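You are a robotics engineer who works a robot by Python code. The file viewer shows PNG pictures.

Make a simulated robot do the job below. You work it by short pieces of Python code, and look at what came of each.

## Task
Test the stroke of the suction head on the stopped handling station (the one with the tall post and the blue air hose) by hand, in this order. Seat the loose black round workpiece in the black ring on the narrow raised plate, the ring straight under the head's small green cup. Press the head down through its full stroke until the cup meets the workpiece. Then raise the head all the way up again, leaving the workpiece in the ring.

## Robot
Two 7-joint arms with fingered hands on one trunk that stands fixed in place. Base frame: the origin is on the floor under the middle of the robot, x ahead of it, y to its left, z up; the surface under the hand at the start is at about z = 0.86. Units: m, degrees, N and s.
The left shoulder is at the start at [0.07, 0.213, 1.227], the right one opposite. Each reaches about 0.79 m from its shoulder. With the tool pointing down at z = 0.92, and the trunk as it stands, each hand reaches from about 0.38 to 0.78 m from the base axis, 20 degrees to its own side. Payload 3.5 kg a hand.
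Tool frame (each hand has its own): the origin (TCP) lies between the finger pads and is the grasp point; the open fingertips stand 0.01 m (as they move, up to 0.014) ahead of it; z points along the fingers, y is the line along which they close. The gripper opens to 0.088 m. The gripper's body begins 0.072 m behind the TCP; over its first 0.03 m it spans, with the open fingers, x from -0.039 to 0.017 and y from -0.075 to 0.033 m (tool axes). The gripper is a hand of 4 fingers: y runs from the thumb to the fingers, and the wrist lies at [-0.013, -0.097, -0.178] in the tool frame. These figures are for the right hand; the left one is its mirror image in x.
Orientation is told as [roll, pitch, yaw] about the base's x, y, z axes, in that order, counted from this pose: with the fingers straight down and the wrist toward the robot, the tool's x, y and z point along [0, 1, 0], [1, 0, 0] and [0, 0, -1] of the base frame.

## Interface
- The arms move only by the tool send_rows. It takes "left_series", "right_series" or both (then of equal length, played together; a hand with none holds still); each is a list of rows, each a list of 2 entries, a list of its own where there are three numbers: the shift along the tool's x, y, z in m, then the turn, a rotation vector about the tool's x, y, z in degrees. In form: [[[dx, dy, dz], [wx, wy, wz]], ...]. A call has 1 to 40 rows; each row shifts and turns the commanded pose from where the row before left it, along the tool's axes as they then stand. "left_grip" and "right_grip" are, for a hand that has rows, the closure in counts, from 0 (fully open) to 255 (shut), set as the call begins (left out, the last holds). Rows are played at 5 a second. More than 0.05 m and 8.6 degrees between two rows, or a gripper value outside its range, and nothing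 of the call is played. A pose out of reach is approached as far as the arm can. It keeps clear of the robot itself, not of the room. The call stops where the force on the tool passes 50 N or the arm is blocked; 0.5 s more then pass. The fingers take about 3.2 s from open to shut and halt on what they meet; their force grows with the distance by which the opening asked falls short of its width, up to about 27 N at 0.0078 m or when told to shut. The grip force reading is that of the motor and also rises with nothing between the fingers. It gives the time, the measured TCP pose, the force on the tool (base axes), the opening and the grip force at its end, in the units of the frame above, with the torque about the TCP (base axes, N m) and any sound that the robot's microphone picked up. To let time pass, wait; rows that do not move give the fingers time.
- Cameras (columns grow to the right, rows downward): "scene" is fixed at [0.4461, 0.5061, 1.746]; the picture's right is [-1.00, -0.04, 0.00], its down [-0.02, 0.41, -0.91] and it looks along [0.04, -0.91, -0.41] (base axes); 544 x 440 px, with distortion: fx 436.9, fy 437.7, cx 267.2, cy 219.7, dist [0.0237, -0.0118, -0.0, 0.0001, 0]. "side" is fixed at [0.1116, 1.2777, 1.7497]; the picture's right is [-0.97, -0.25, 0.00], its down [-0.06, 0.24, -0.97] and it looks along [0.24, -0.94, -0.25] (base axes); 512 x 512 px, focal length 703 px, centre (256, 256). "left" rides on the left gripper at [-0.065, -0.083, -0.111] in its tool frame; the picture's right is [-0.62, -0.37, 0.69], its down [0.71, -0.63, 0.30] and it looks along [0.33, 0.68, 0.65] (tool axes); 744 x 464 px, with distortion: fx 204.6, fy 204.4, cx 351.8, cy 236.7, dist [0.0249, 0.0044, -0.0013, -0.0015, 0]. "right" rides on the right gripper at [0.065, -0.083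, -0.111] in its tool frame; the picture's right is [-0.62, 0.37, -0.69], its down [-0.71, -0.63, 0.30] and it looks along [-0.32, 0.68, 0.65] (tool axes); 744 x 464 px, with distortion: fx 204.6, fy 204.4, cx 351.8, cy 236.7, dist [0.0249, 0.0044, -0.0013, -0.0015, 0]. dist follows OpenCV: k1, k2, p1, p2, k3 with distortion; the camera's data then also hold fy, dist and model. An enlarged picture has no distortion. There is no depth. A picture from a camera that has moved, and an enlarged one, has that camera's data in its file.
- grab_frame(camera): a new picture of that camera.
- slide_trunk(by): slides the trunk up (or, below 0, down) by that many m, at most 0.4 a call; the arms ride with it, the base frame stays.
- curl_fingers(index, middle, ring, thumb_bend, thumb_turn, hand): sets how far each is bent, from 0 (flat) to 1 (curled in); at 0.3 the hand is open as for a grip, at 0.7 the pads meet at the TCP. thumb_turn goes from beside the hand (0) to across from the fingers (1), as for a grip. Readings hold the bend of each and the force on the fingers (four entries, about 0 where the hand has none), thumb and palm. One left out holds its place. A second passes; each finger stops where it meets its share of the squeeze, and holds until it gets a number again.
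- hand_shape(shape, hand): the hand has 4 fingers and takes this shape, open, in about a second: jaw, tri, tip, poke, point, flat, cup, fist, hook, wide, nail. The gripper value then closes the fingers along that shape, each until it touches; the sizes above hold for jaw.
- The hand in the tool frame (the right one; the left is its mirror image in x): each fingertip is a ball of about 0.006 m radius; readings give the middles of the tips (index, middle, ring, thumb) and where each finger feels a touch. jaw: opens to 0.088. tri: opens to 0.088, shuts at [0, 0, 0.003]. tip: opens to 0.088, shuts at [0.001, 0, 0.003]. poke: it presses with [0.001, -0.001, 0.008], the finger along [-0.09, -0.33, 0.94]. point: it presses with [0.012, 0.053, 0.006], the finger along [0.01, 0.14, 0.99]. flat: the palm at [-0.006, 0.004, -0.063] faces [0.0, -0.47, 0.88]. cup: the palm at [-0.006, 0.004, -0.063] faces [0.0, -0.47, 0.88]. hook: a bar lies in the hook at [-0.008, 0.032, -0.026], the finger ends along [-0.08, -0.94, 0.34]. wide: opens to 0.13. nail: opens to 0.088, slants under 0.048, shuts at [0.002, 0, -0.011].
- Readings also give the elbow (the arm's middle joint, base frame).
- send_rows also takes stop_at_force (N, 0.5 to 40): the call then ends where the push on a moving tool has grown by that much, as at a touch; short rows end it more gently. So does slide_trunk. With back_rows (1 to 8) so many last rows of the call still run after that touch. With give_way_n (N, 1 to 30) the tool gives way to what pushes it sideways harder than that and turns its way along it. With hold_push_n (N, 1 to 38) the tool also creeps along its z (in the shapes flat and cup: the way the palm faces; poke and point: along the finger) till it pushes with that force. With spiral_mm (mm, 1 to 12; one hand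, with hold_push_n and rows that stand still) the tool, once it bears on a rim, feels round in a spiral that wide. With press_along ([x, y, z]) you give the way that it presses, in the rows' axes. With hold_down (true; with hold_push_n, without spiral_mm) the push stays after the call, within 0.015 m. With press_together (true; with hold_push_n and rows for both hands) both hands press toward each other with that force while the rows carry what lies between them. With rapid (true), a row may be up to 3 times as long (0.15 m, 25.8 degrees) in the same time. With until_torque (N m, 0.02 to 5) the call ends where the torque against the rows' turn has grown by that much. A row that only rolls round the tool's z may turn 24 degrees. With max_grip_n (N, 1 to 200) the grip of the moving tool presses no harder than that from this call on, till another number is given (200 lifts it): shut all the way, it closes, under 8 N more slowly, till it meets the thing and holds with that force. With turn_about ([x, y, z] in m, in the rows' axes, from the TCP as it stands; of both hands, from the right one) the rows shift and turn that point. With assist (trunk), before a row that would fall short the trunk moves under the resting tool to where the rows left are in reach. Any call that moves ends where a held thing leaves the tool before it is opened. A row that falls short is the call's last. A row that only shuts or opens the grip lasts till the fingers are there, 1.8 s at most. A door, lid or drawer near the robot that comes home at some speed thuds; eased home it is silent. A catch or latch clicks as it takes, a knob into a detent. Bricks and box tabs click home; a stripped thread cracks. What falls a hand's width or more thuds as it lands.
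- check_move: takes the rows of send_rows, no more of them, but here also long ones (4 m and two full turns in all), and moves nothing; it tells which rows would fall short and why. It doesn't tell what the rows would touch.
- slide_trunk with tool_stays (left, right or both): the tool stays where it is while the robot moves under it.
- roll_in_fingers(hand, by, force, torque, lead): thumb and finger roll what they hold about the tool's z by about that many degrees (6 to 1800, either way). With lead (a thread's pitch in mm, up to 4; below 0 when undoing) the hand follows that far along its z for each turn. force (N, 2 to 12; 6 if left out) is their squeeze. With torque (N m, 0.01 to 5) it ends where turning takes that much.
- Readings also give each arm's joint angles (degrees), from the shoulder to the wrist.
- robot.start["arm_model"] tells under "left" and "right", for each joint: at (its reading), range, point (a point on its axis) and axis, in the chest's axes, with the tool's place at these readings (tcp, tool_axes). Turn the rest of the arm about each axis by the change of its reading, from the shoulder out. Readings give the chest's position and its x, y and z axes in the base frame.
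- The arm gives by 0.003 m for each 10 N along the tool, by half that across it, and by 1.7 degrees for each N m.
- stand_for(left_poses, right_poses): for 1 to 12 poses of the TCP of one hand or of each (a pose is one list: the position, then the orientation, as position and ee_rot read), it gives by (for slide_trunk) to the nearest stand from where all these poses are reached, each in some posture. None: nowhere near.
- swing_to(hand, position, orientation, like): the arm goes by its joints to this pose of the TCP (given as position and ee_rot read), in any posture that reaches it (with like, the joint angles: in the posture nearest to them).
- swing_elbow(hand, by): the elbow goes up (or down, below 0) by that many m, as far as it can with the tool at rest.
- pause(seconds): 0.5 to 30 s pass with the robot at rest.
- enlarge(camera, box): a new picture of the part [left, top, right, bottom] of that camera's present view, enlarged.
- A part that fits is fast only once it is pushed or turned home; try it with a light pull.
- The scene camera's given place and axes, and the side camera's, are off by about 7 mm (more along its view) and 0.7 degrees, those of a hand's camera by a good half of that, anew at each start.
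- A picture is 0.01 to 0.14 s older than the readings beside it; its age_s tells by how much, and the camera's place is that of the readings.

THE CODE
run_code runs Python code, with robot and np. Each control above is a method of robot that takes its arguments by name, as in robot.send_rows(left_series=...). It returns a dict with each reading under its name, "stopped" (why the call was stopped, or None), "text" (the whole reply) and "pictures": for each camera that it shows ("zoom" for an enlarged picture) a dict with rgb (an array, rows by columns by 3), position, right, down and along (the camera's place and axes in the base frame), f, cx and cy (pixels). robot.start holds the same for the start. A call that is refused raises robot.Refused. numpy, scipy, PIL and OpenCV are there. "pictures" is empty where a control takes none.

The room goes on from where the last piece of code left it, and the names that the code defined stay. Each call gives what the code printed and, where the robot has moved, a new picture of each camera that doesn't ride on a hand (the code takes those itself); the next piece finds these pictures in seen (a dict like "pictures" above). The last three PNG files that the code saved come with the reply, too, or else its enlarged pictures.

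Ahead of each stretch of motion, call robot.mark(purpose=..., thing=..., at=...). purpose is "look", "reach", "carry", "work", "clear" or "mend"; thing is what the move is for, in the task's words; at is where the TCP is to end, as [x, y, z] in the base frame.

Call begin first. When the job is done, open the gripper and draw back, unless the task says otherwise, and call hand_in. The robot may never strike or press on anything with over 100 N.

Request:
begin()

```text
The code runs in /workdir/runs/start0.
time_s: 0.0
left_position: [0.3417, -0.0367, 1.5477]
left_ee_rot: [0.1, 0.1, -0.1]
left_contact_force: [0.1, 0.2, -0.8]
left_torque: [0.04, 0.0, 0.01]
left_finger_gap: 0.0876
left_finger_force: 0.0
left_shape: jaw
left_bend: [0.3, 0.3, 0.3, 0.3, 0.97]
left_finger forces: [0.0, 0.0, 0.0, 0.1, 0.0, 0.1]
left_fingertips: [[-0.0052, 0.0486, 0.002], [0.0095, 0.0501, 0.0034], [0.0231, 0.0498, -0.0002], [-0.0001, -0.0503, 0.0011]]
left_joint angles: [169.8, -15.0, 29.2, 23.7, -33.3, -111.7, 61.9]
left_elbow: [0.1469, 0.1231, 1.4974]
right_position: [0.3861, -0.41, 1.5471]
right_ee_rot: [0.1, 0.1, 0.0]
right_contact_force: [-0.2, -0.4, 0.2]
right_torque: [0.0, -0.02, 0.0]
right_finger_gap: 0.0877
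right_finger_force: 0.1
right_shape: jaw
right_bend: [0.3, 0.3, 0.3, 0.3, 0.97]
right_finger forces: [0.1, 0.1, 0.1, 0.1, 0.1, 0.0]
right_fingertips: [[0.0047, 0.049, 0.0016], [-0.0095, 0.0501, 0.0031], [-0.023, 0.0497, 0.0006], [-0.0004, -0.0497, 0.0014]]
right_joint angles: [169.8, 14.7, -18.9, 27.9, 17.8, -104.0, -40.8]
right_elbow: [0.1482, -0.2978, 1.5]
trunk travel left (down, up): [-0.79, 0.05]
chest position: [0.0015, -0.0022, 1.2266]
chest axes: [[1.0, 0.0, -0.0018], [0.0, 1.0, 0.0015], [0.0018, -0.0015, 1.0]]
at 0 s; pictures: scene, side
```

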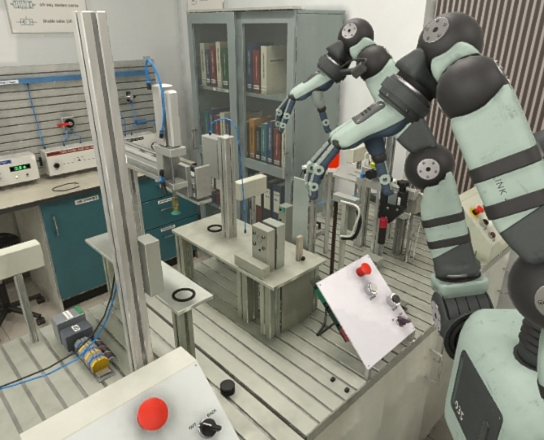

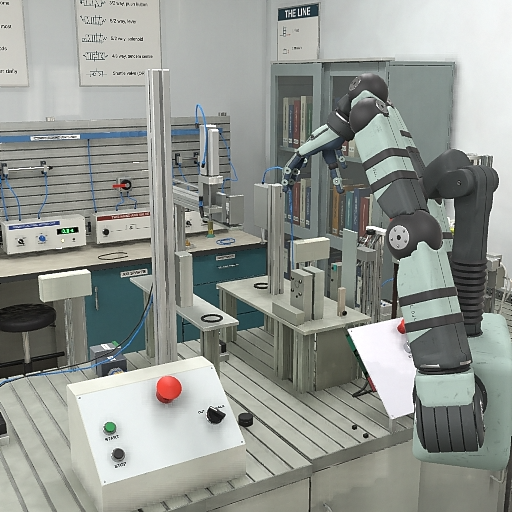

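```python
from PIL import Image
import json
print(robot.start.keys())
print(robot.start['text'])
print(json.dumps(robot.start['arm_model'],default=str))
for k,v in robot.start['pictures'].items():
    print(k,{a:b for a,b in v.items() if a!='rgb'})
Z={}
def zoom(cam,box,name):
    r=robot.enlarge(camera=cam,box=box)
    p=r['pictures']['zoom']; Z[name]=p
    Image.fromarray(np.array(p['rgb'],dtype=np.uint8)).save(name+'.png')
    return p
p=zoom('scene',[110,40,250,240],'a');print({a:b for a,b in p.items() if a!='rgb'},p['rgb'].shape)
zoom('side',[150,90,280,260],'b')
zoom('scene',[110,200,290,420],'c');
```

```text
dict_keys(['stopped', 'text', 'time_s', 'left_position', 'left_ee_rot', 'left_contact_force', 'left_torque', 'left_finger_gap', 'left_finger_force', 'left_shape', 'left_bend', 'left_finger forces', 'left_fingertips', 'left_joint angles', 'left_elbow', 'right_position', 'right_ee_rot', 'right_contact_force', 'right_torque', 'right_finger_gap', 'right_finger_force', 'right_shape', 'right_bend', 'right_finger forces', 'right_fingertips', 'right_joint angles', 'right_elbow', 'trunk travel left (down, up)', 'chest position', 'chest axes', 'pictures', 'arm_model'])
time_s: 0.0
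left_position: [0.3417, -0.0367, 1.5477]
left_ee_rot: [0.1, 0.1, -0.1]
left_contact_force: [0.1, 0.2, -0.8]
left_torque: [0.04, 0.0, 0.01]
left_finger_gap: 0.0876
left_finger_force: 0.0
left_shape: jaw
left_bend: [0.3, 0.3, 0.3, 0.3, 0.97]
left_finger forces: [0.0, 0.0, 0.0, 0.1, 0.0, 0.1]
left_fingertips: [[-0.0052, 0.0486, 0.002], [0.0095, 0.0501, 0.0034], [0.0231, 0.0498, -0.0002], [-0.0001, -0.0503, 0.0011]]
left_joint angles: [169.8, -15.0, 29.2, 23.7, -33.3, -111.7, 61.9]
left_elbow: [0.1469, 0.1231, 1.4974]
right_position: [0.3861, -0.41, 1.5471]
right_ee_rot: [0.1, 0.1, 0.0]
right_contact_force: [-0.2, -0.4, 0.2]
right_torque: [0.0, -0.02, 0.0]
right_finger_gap: 0.0877
right_finger_force: 0.1
right_shape: jaw
right_bend: [0.3, 0.3, 0.3, 0.3, 0.97]
right_finger forces: [0.1, 0.1, 0.1, 0.1, 0.1, 0.0]
right_fingertips: [[0.0047, 0.049, 0.0016], [-0.0095, 0.0501, 0.0031], [-0.023, 0.0497, 0.0006], [-0.0004, -0.0497, 0.0014]]
right_joint angles: [169.8, 14.7, -18.9, 27.9, 17.8, -104.0, -40.8]
right_elbow: [0.1482, -0.2978, 1.5]
trunk travel left (down, up): [-0.79, 0.05]
chest position: [0.0015, -0.0022, 1.2266]
chest axes: [[1.0, 0.0, -0.0018], [0.0, 1.0, 0.0015], [0.0018, -0.0015, 1.0]]
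{"left": {"at": [169.81, -15.03, 29.15, 23.65, -33.31, -111.65, 61.9], "range": [[-66.0, 170.0], [-23.0, 147.0], [-147.0, 147.0], [2.0, 144.0], [-84.0, 84.0], [-115.0, 115.0], [-172.0, 172.0]], "point": [[0.0678, 0.1472, 0.0001], [0.0678, 0.2147, 0.0], [0.0827, 0.1919, 0.0842], [0.1419, 0.125, 0.2727], [0.2305, 0.0403, 0.4595], [0.2395, -0.0189, 0.5001], [0.2728, -0.019, 0.4562]], "axis": [[0.0, -1.0, 0.0015], [-0.9845, 0.0003, 0.1751], [-0.1691, 0.2578, -0.9513], [0.5192, 0.8437, 0.1363], [-0.6995, 0.3279, 0.635], [-0.7036, -0.4716, -0.5315], [-0.6039, 0.0027, 0.797]], "slides": [false, false, false, false, false, false, false], "tcp": [0.3369, -0.0321, 0.3225], "tool_axes": [[0.0011, 1.0, -0.0025], [1.0, -0.0011, 0.0026], [0.0026, -0.0025, -1.0]]}, "right": {"at": [169.83, 14.72, -18.88, 27.89, 17.84, -103.95, -40.78], "range": [[-66.0, 170.0], [-23.0, 147.0], [-147.0, 147.0], [2.0, 144.0], [-84.0, 84.0], [-115.0, 115.0], [-172.0, 172.0]], "point": [[0.0678, -0.1436, 0.0005], [0.0678, -0.2111, 0.0006], [0.0827, -0.2334, 0.0849], [0.1442, -0.2947, 0.2746], [0.2512, -0.3721, 0.4549], [0.2831, -0.4178, 0.501], [0.3163, -0.4179, 0.4571]], "axis": [[0.0, -1.0, 0.0015], [0.9846, -0.0003, -0.1748], [0.1691, -0.2526, 0.9527], [0.3607, 0.9154, 0.1787], [0.7316, -0.1588, -0.663], [-0.5206, -0.758, -0.3929], [0.6039, -0.0016, -0.7971]], "slides": [false, false, false, false, false, false, false], "tcp": [0.3804, -0.4056, 0.3234], "tool_axes": [[0.0001, 1.0, -0.002], [1.0, 0.0, 0.0026], [0.0026, -0.002, -1.0]]}}
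scene {'position': array([0.4461, 0.5061, 1.746 ]), 'right': array([-0.9991, -0.0423,  0.    ]), 'down': array([-0.0174,  0.4103, -0.9118]), 'along': array([ 0.0386, -0.911 , -0.4107]), 'f': 436.9, 'cx': 267.2, 'cy': 219.7, 'fy': 437.7, 'dist': array([ 0.0237, -0.0118, -0.    ,  0.0001,  0.    ]), 'model': 'radial', 'age_s': 0.038}
right {'position': array([ 0.3022, -0.3442,  1.6587]), 'right': array([ 0.3702, -0.6211,  0.6908]), 'down': array([-0.6298, -0.7145, -0.3048]), 'along': array([ 0.6828, -0.3222, -0.6557]), 'f': 204.6, 'cx': 351.8, 'cy': 236.7, 'fy': 204.4, 'dist': array([ 0.0249,  0.0044, -0.0013, -0.0015,  0.    ]), 'model': 'radial', 'age_s': 0.033}
left {'position': array([ 0.2587, -0.1026,  1.6582]), 'right': array([-0.3695, -0.619 , -0.6931]), 'down': array([-0.6304,  0.715 , -0.3024]), 'along': array([ 0.6827,  0.3252, -0.6543]), 'f': 204.6, 'cx': 351.8, 'cy': 236.7, 'fy': 204.4, 'dist': array([ 0.0249,  0.0044, -0.0013, -0.0015,  0.    ]), 'model': 'radial', 'age_s': 0.043}
side {'position': array([0.1116, 1.2777, 1.7497]), 'right': array([-0.9695, -0.2452,  0.    ]), 'down': array([-0.0618,  0.2443, -0.9677]), 'along': array([ 0.2372, -0.9382, -0.252 ]), 'f': 703.4, 'cx': 256.0, 'cy': 256.0, 'age_s': 0.035}
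{'position': array([0.4461, 0.5061, 1.746 ]), 'right': array([-0.9991, -0.0423,  0.    ]), 'down': array([-0.0174,  0.4103, -0.9118]), 'along': array([ 0.0386, -0.911 , -0.4107]), 'f': 969.5, 'cx': 464.9, 'cy': 396.6, 'age_s': 0.038} (442, 544, 3)
at 0 s; pictures: a.png, b.png, c.png
```

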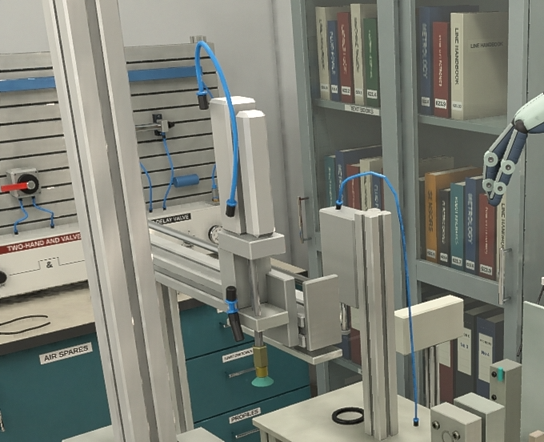

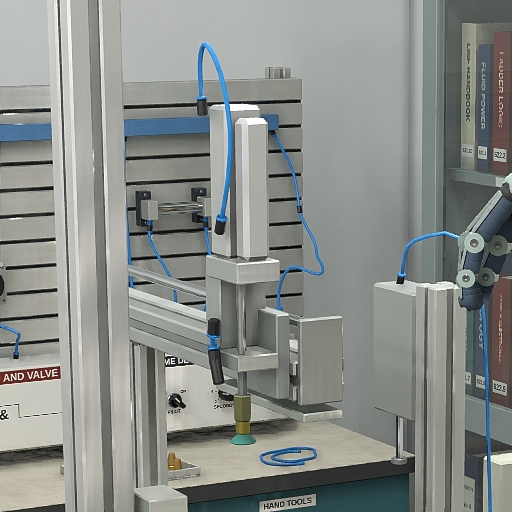

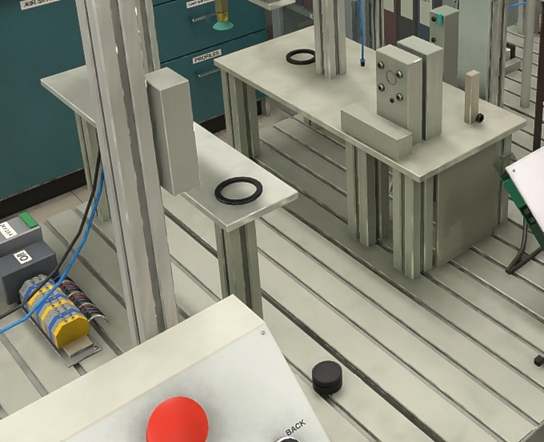

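```python
zoom('scene',[130,130,230,225],'a2')
zoom('side',[175,160,255,245],'b2')
r=robot.grab_frame(camera='left');Z['l0']=r['pictures']['left']
Image.fromarray(np.array(Z['l0']['rgb'],dtype=np.uint8)).save('l0.png')
```

```text
at 0 s; pictures: a2.png, b2.png, l0.png
```

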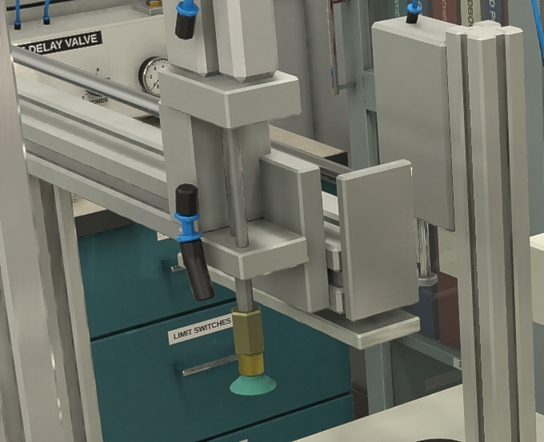

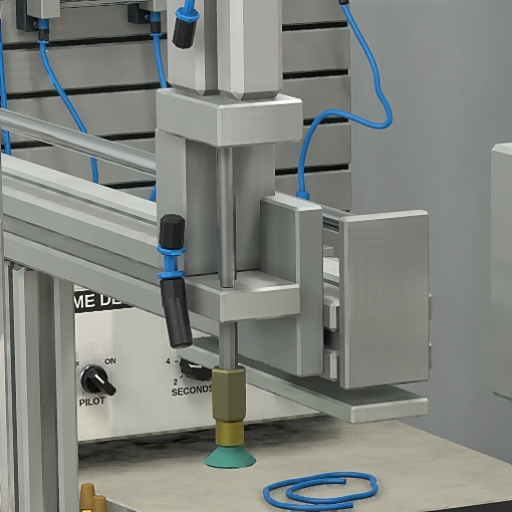

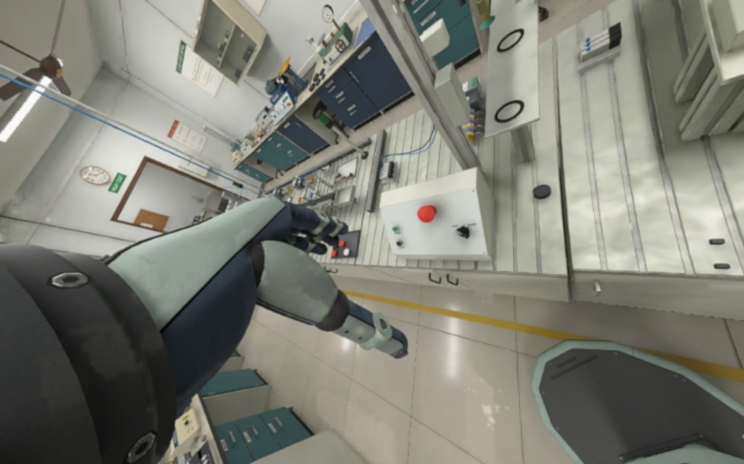

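```python
def mosaic(names,out):
    ims=[np.array(Z[n]['rgb'],dtype=np.uint8) for n in names]
    h=max(i.shape[0] for i in ims)
    print([i.shape for i in ims])
    ims=[np.pad(i,((0,h-i.shape[0]),(0,0),(0,0))) for i in ims]
    Image.fromarray(np.hstack(ims)).save(out)
def zq(cam,box,name):
    r=robot.enlarge(camera=cam,box=box)
    p=r['pictures']['zoom']; Z[name]=p
    return p
zq('scene',[154,270,214,320],'r1');zq('side',[182,290,242,350],'r2');mosaic(['r1','r2'],'m1.png')
zq('scene',[197,362,257,412],'w1');zq('side',[216,390,276,450],'w2');mosaic(['w1','w2'],'m2.png')
zq('scene',[130,50,210,160],'h1');zq('side',[170,95,250,190],'h2');mosaic(['h1','h2'],'m3.png')
```

```text
[(442, 544, 3), (512, 512, 3)]
[(442, 544, 3), (512, 512, 3)]
[(442, 544, 3), (512, 512, 3)]
at 0 s; pictures: m1.png, m2.png, m3.png
```

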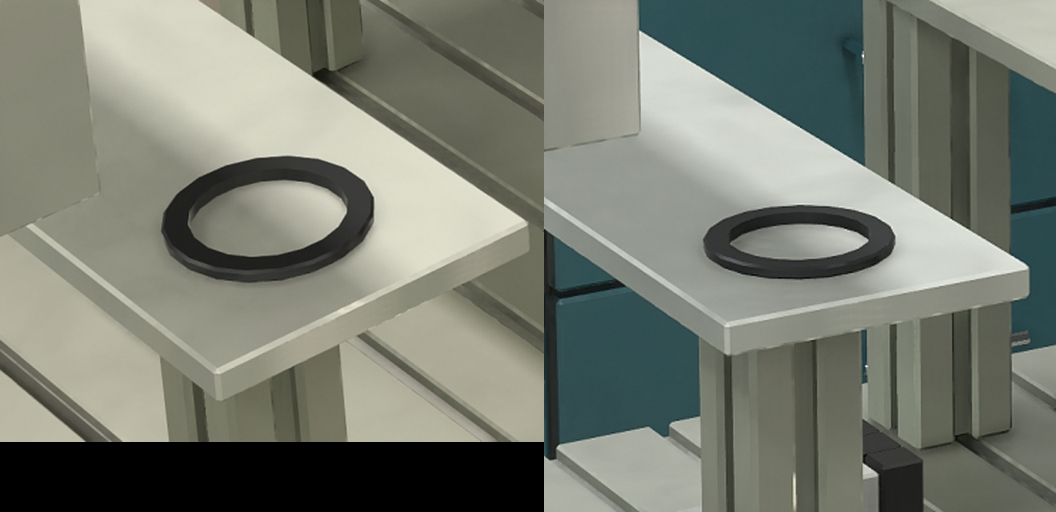

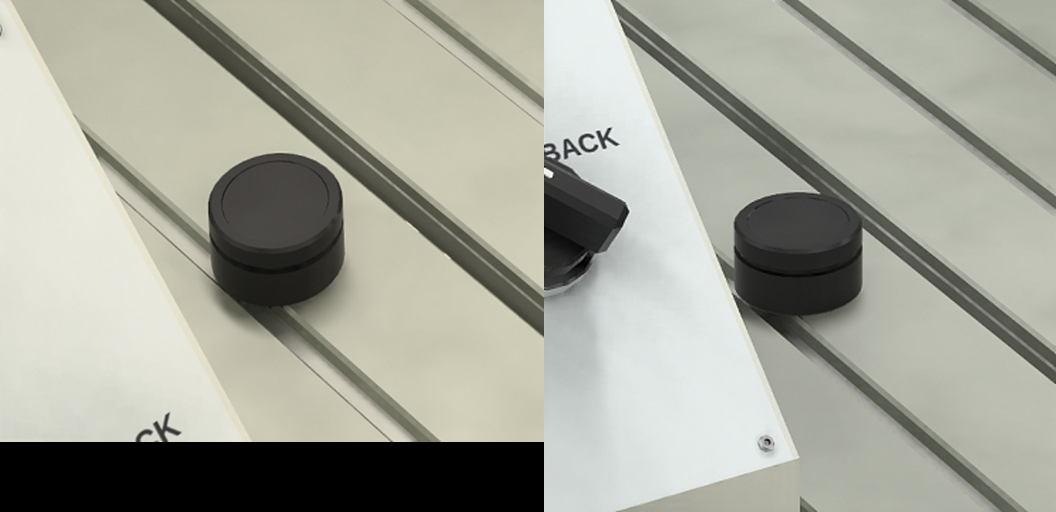

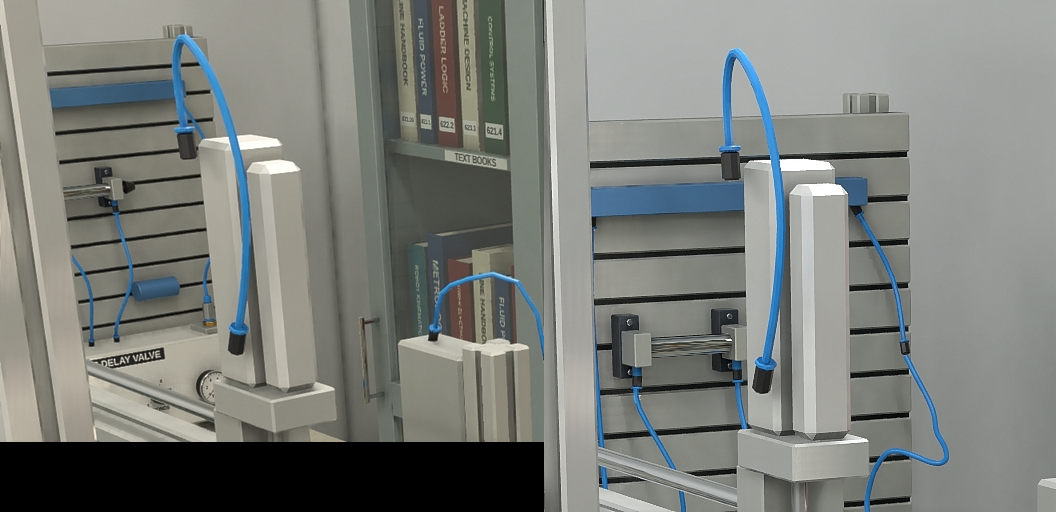

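```python
r=robot.grab_frame(camera='right');Z['r0']=r['pictures']['right']
Image.fromarray(np.array(Z['r0']['rgb'],dtype=np.uint8)).save('r0.png')
zoom('left',[430,0,590,140],'l1')
zoom('left',[450,130,610,270],'l2');
```

```text
at 0 s; pictures: r0.png, l1.png, l2.png
```

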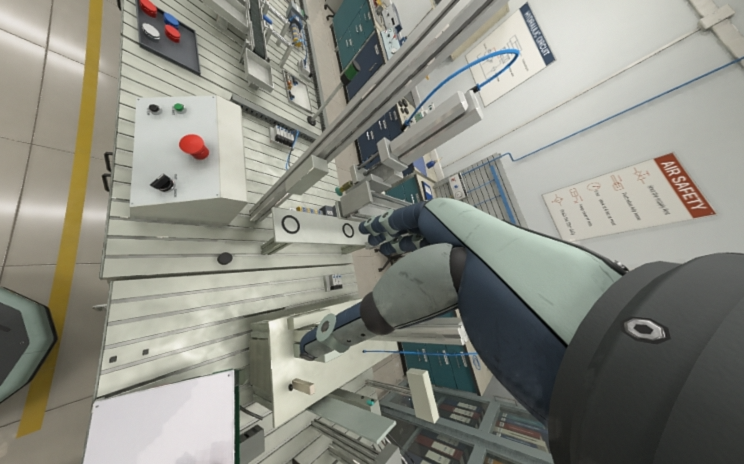

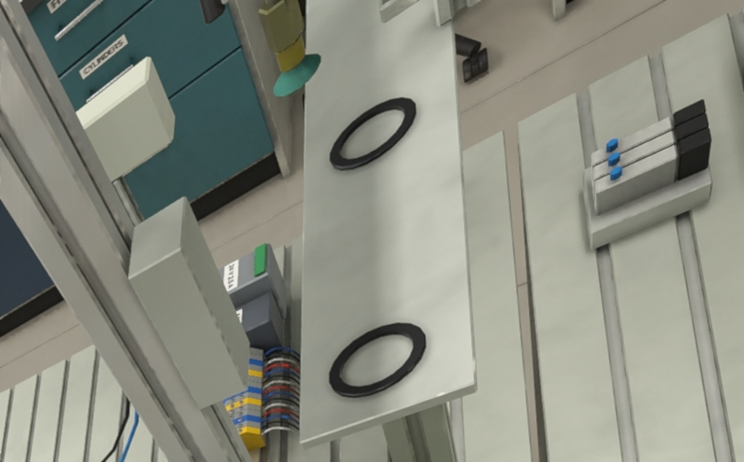

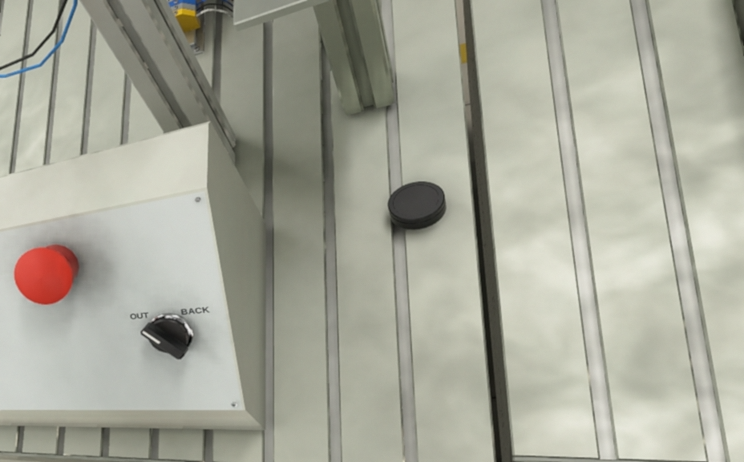

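```python
zoom('right',[265,165,385,255],'rr1')
zoom('right',[325,60,505,220],'rr2')
zoom('right',[190,200,310,290],'rr3');
```

```text
at 0 s; pictures: rr1.png, rr2.png, rr3.png
```

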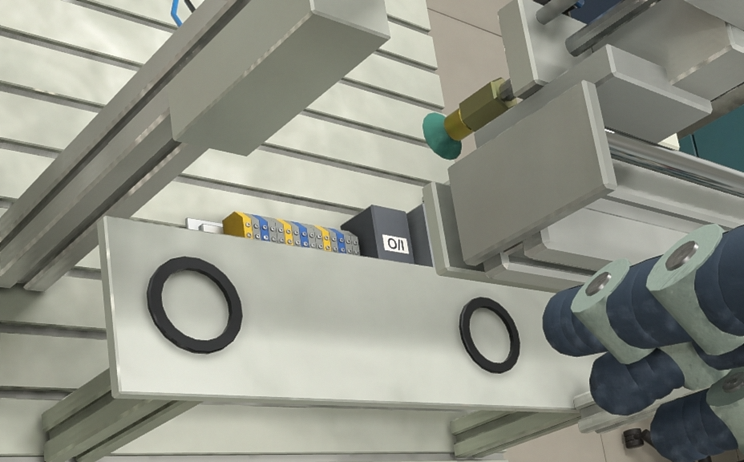

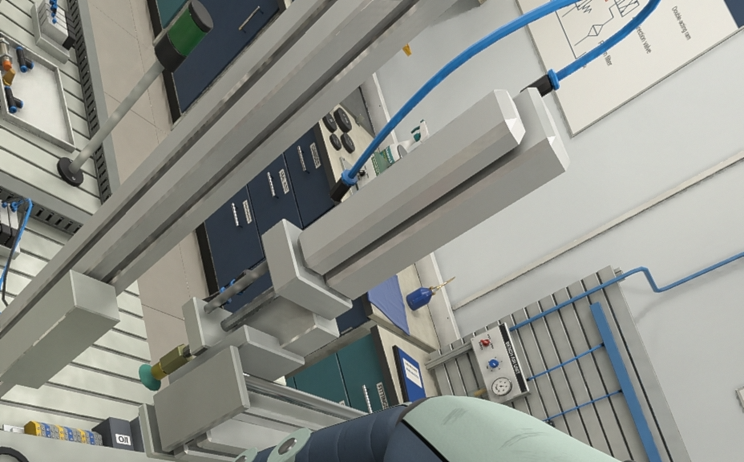

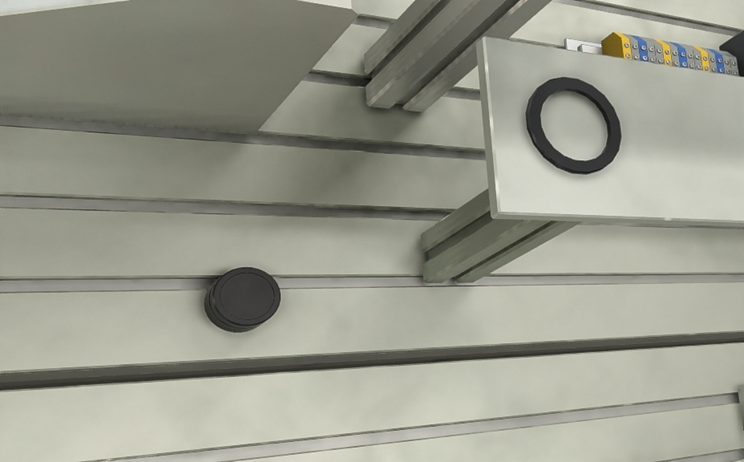

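```python
import cv2
Z['scene']=robot.start['pictures']['scene'];Z['side']=robot.start['pictures']['side']
def ray(n,u,v):
    p=Z[n] if isinstance(n,str) else n
    if p.get('dist') is not None:
        K=np.array([[p['f'],0,p['cx']],[0,p['fy'],p['cy']],[0,0,1]])
        x,y=cv2.undistortPoints(np.array([[[u,v]]],float),K,np.array(p['dist']))[0,0]
    else: x=(u-p['cx'])/p['f'];y=(v-p['cy'])/p.get('fy',p['f'])
    d=np.array(p['right'])*x+np.array(p['down'])*y+np.array(p['along'])
    return np.array(p['position']),d/np.linalg.norm(d)
def tri(obs,name=''):
    A=np.zeros((3,3));b=np.zeros(3);R=[ray(*o) for o in obs]
    for o,d in R:
        M=np.eye(3)-np.outer(d,d);A+=M;b+=M@o
    X=np.linalg.solve(A,b)
    print(name,X.round(4),[round(1000*np.linalg.norm(np.cross(X-o,d)),1) for o,d in R])
    return X
def onz(n,u,v,z):
    o,d=ray(n,u,v);return o+d*(z-o[2])/d[2]
OBS={
'cup':[('a2',253,385),('b2',230,460),('l1',297,76),('rr1',440,136)],
'ring1':[('r1',268,214),('r2',799-544,238),('l1',377,358),('rr1',196,304)],
'ring2':[('l1',373,132),('rr1',490,334)],
'wp':[('w1',275,200),('w2',798-544,220),('l2',416,202),('rr3',247,294)],
'pc1':[('r1',218,372),('r2',727-544,324),('l1',300,442),('rr1',104,216)],
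'pc2':[('r1',527,223),('r2',1028-544,267),('l1',476,385),('rr1',119,394)],
'gb':[('a2',226,96),('b2',220,108),('rr2',284,219)],
'endtop1':[('a2',343,177),('b2',345,218),('rr1',586,81)],
'endtop2':[('a2',410,160),('b2',428,211),('rr1',611,191)],
'box1':[('c',165,84),('l1',131,276),('rr1',310,12)],
'fit':[('h1',187,145),('h2',730-544,165),('rr2',540,87)],
'fit2':[('h1',236,343),('h2',763-544,380),('rr2',341,189)],
}
P={k:tri(v,k) for k,v in OBS.items()}
```

```text
cup [ 0.6787 -0.4062  1.3488] [np.float64(15.0), np.float64(21.5), np.float64(1.6), np.float64(8.7)]
ring1 [ 0.6795 -0.4063  1.1253] [np.float64(14.5), np.float64(21.5), np.float64(0.9), np.float64(8.3)]
ring2 [ 0.8497 -0.5734  1.1328] [np.float64(6.3), np.float64(6.3)]
wp [ 0.5731 -0.3578  0.8758] [np.float64(15.1), np.float64(20.3), np.float64(3.5), np.float64(7.9)]
pc1 [ 0.6785 -0.3348  1.1231] [np.float64(13.5), np.float64(20.8), np.float64(0.3), np.float64(7.8)]
pc2 [ 0.6062 -0.4109  1.1192] [np.float64(15.5), np.float64(20.7), np.float64(1.9), np.float64(6.7)]
gb [ 0.6689 -0.3718  1.5065] [np.float64(15.6), np.float64(21.4), np.float64(11.4)]
endtop1 [ 0.6277 -0.4105  1.4551] [np.float64(15.1), np.float64(21.6), np.float64(9.4)]
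endtop2 [ 0.601  -0.4427  1.4535] [np.float64(15.5), np.float64(22.1), np.float64(8.9)]
box1 [ 0.7385 -0.3216  1.3081] [np.float64(7.3), np.float64(6.9), np.float64(8.8)]
fit [ 0.7048 -0.399   1.6328] [np.float64(18.0), np.float64(20.3), np.float64(13.9)]
fit2 [ 0.6858 -0.3791  1.5363] [np.float64(16.3), np.float64(21.4), np.float64(11.9)]
at 0 s; pictures: none, as the robot has not moved
```

```python
from scipy.spatial.transform import Rotation as Rot
R0=np.array([[0,1,0],[1,0,0],[0,0,-1]],float).T
def Rof(rpy): return Rot.from_euler('xyz',rpy,degrees=True).as_matrix()@R0
def rpyof(R): return Rot.from_matrix(R@R0.T).as_euler('xyz',degrees=True)
def proj(n,X):
    p=Z[n] if isinstance(n,str) else n
    d=np.array(X)-p['position'];c=np.array([d@p['right'],d@p['down'],d@p['along']])
    x,y=c[0]/c[2],c[1]/c[2]
    if p.get('dist') is not None:
        k1,k2,p1,p2,k3=p['dist'];r2=x*x+y*y;s=1+k1*r2+k2*r2*r2
        x,y=x*s+2*p1*x*y+p2*(r2+2*x*x),y*s+p1*(r2+2*y*y)+2*p2*x*y
    return np.array([p['cx']+p['f']*x,p['cy']+p.get('fy',p['f'])*y])
S=robot.start
tips={h:[np.array(S[h+'_position'])+Rof(S[h+'_ee_rot'])@np.array(t) for t in S[h+'_fingertips']] for h in('left','right')}
zq('scene',[290,140,400,230],'f1');zq('scene',[262,80,342,150],'f2');zq('side',[272,135,352,205],'f3')
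def draw(n,pts,out,sc=2):
    im=np.array(Z[n]['rgb'],dtype=np.uint8).copy();im=cv2.resize(im,None,fx=sc,fy=sc,interpolation=cv2.INTER_CUBIC)
    for X in pts:
        u=(proj(n,X)+.5)*sc-.5
        if abs(u).max()<5000: cv2.circle(im,(int(round(u[0])),int(round(u[1]))),3,(255,0,0),-1)
    Image.fromarray(im).save(out)
for n in('f1','f2','f3'):
    draw(n,tips['left']+tips['right'],n+'.png');print(n,[proj(n,X).round(1) for X in tips['left']+tips['right']],Z[n]['f'])
```

```text
f1 [array([182.7, 238.1]), array([181.2, 262.2]), array([187.3, 267.8]), array([558.9, 246.6]), array([  6.6, -58.9]), array([  3.7, -62.6]), array([  4.5, -75.1]), array([239.2, -60.2])] 2149.8
f2 [array([429. , 685.6]), array([427. , 716.6]), array([434.9, 723.9]), array([914.1, 696.5]), array([201.9, 302.6]), array([198.2, 297.8]), array([199.3, 281.7]), array([501.8, 300.9])] 2772.2
f3 [array([ 74.9, 334.5]), array([ 59.6, 346.1]), array([ 50.9, 340.8]), array([399.6, 345.8]), array([158.7, 190.8]), array([163. , 190.4]), array([170.7, 179.9]), array([420.1, 196. ])] 4501.5
at 0 s; pictures: f1.png, f2.png, f3.png
```

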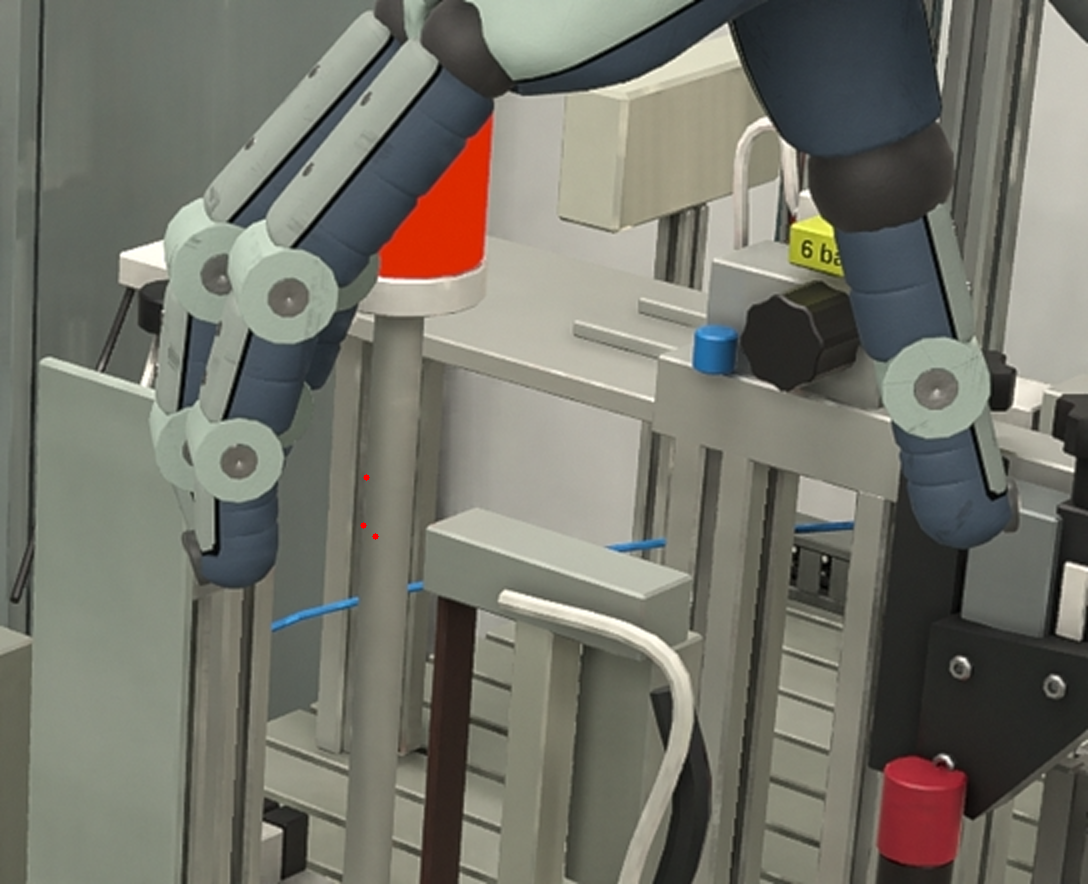

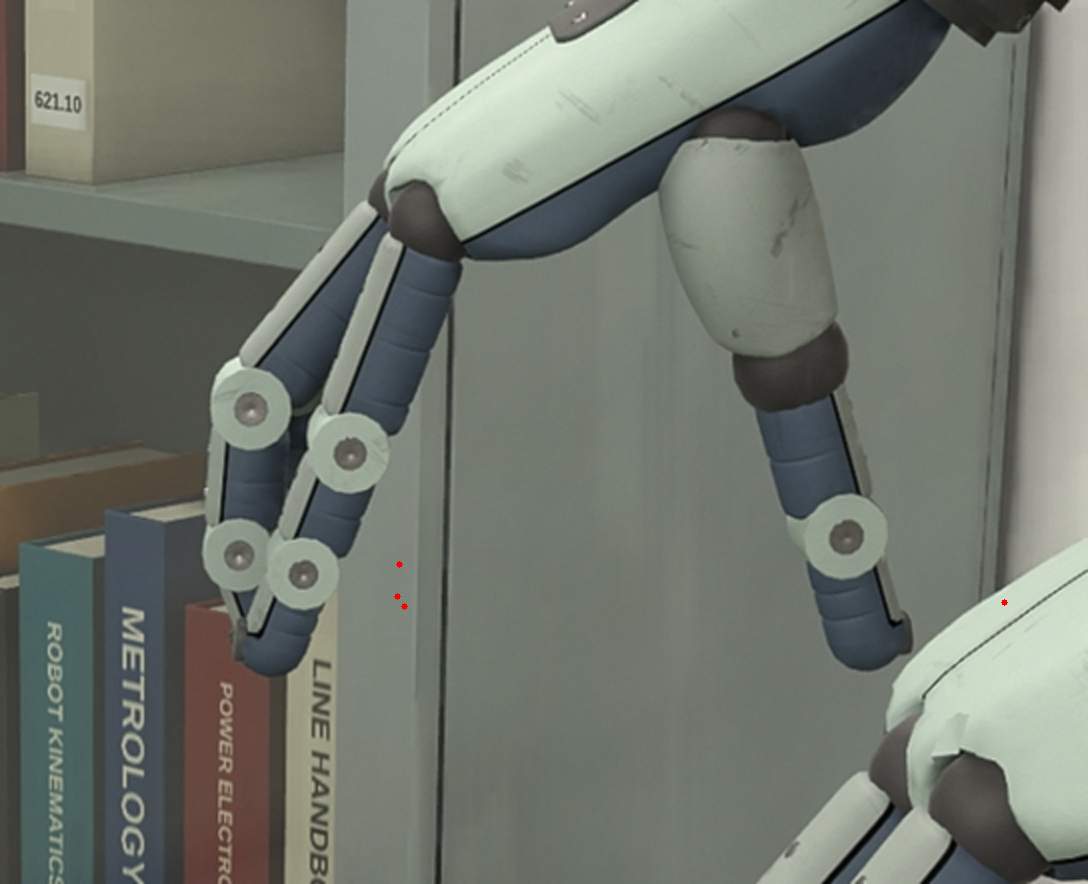

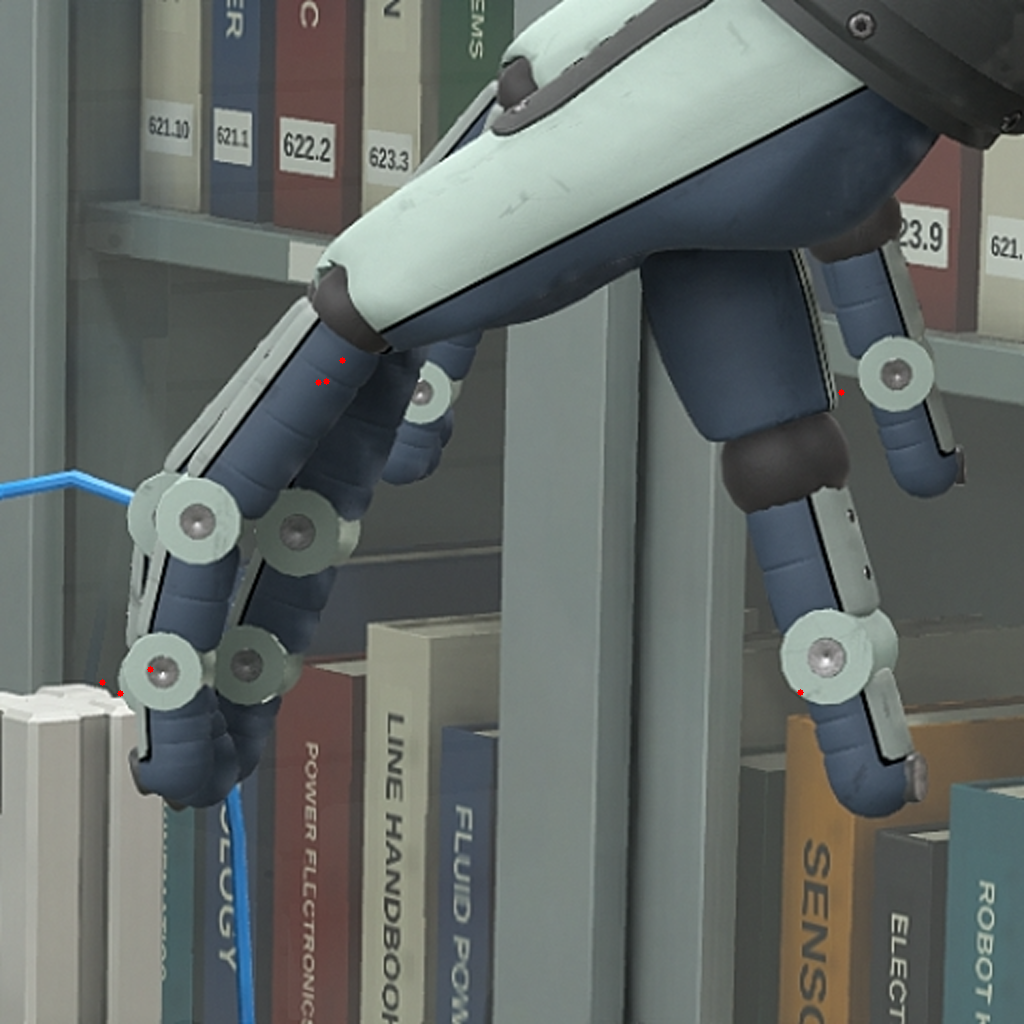

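```python
zq('left',[280,200,440,370],'f4');zq('right',[280,200,440,370],'f5')
draw('f4',tips['left'],'f4.png');draw('f5',tips['right'],'f5.png')
zq('scene',[60,0,200,130],'p1');zq('side',[110,55,250,195],'p2');mosaic(['p1','p2'],'m1.png')
```

```text
[(442, 544, 3), (512, 512, 3)]
at 0 s; pictures: f4.png, f5.png, m1.png
```

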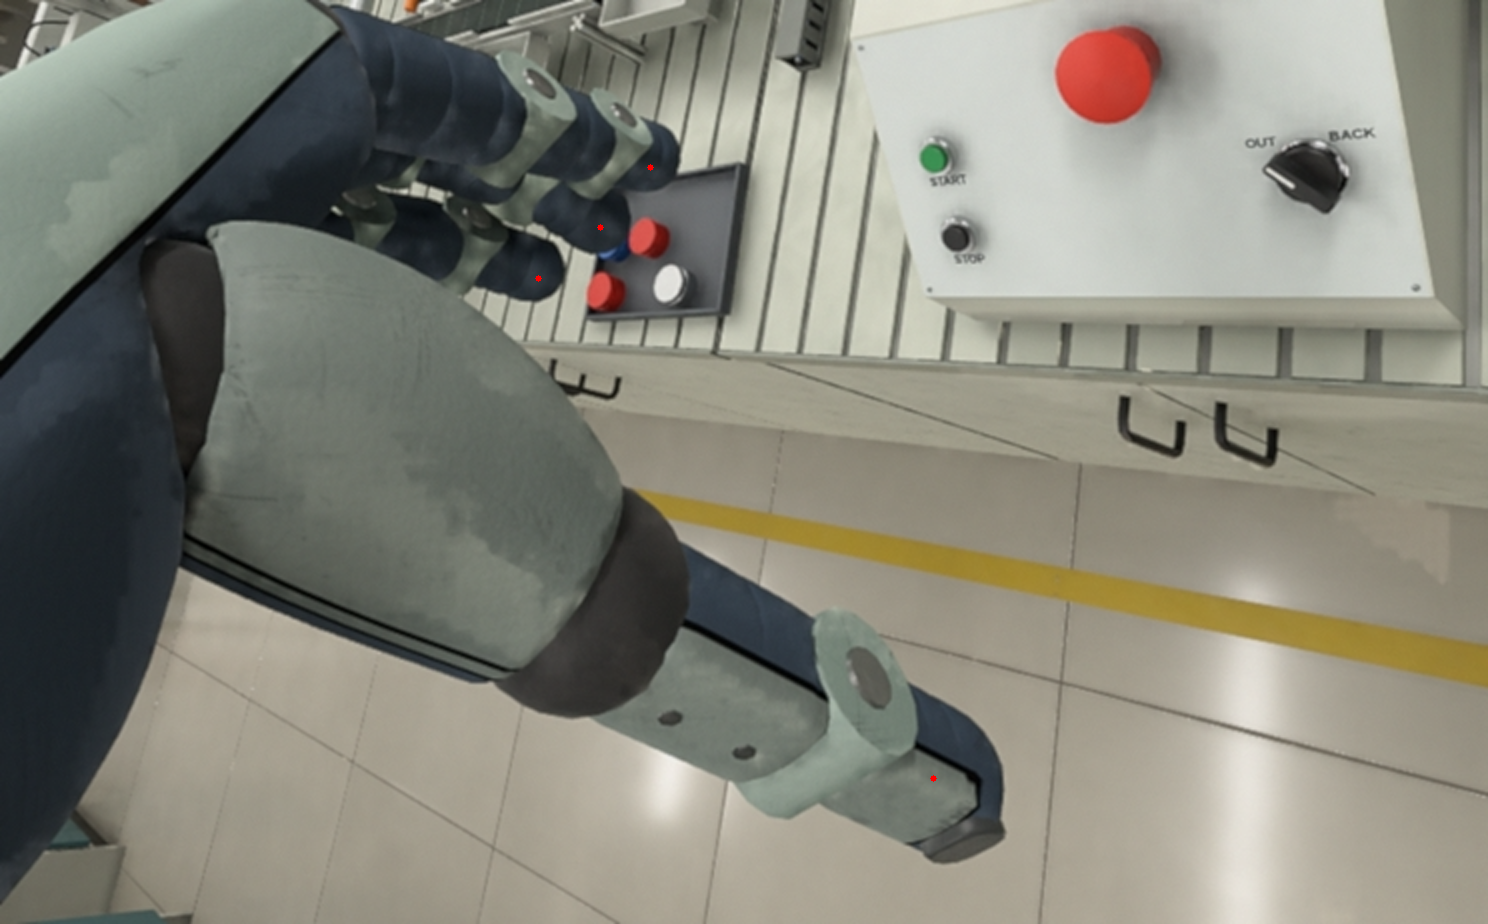

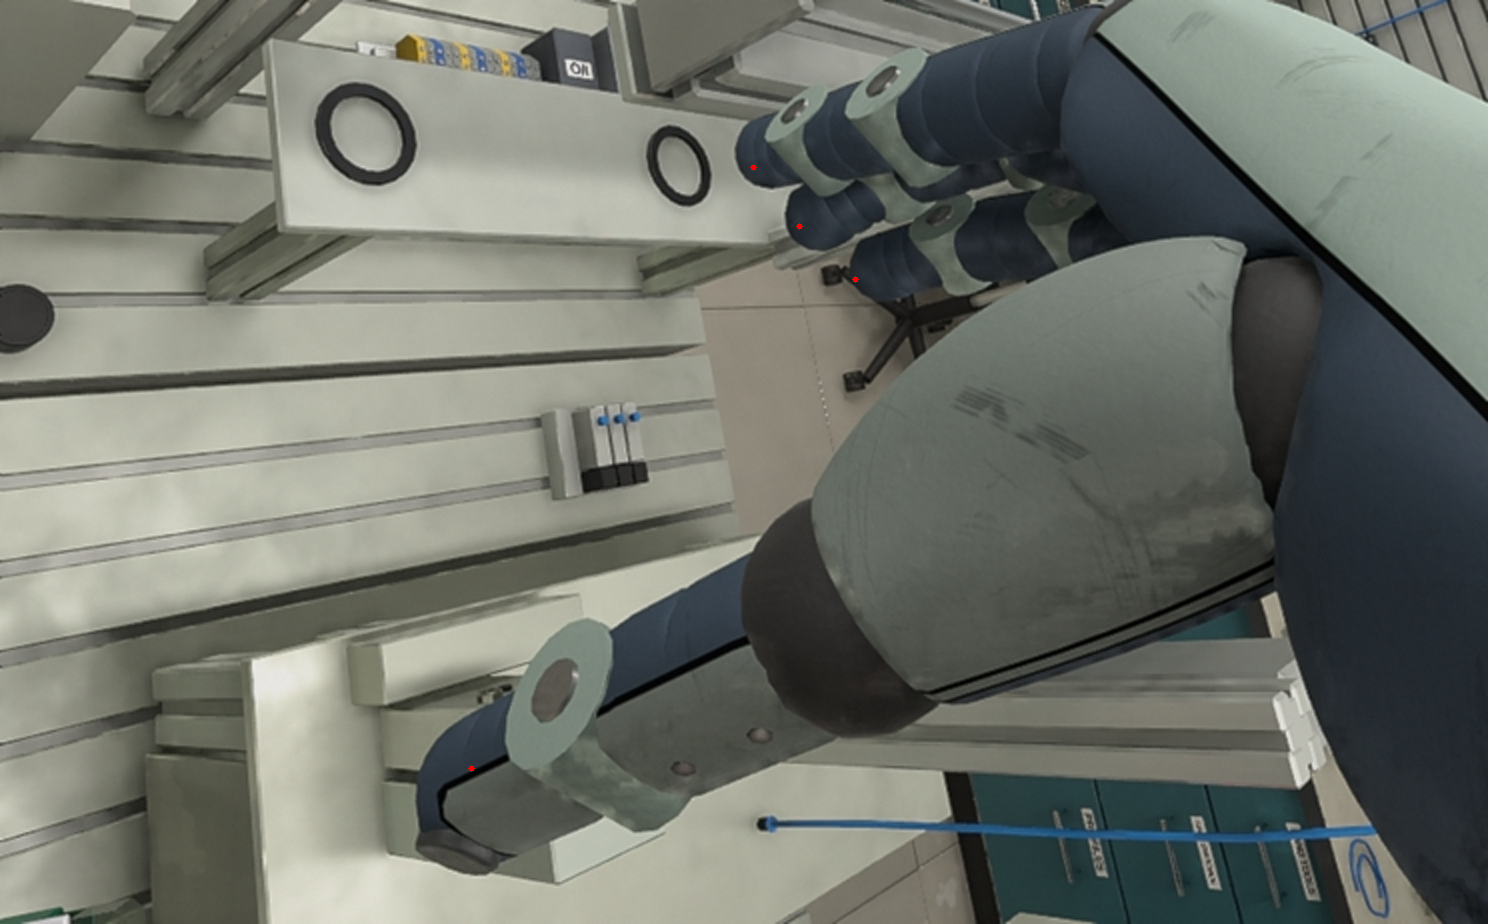

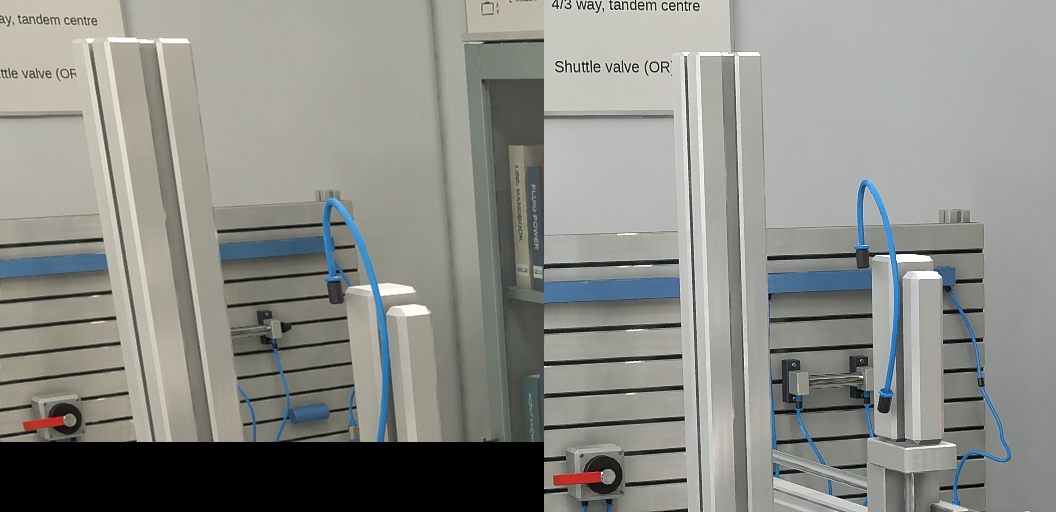

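```python
zq('scene',[110,330,260,440],'d1');zq('side',[60,340,260,500],'d2');mosaic(['d1','d2'],'m1.png')
zoom('left',[370,160,520,275],'d3');zoom('right',[115,85,275,235],'d4');
```

```text
[(442, 544, 3), (512, 512, 3)]
at 0 s; pictures: m1.png, d3.png, d4.png
```

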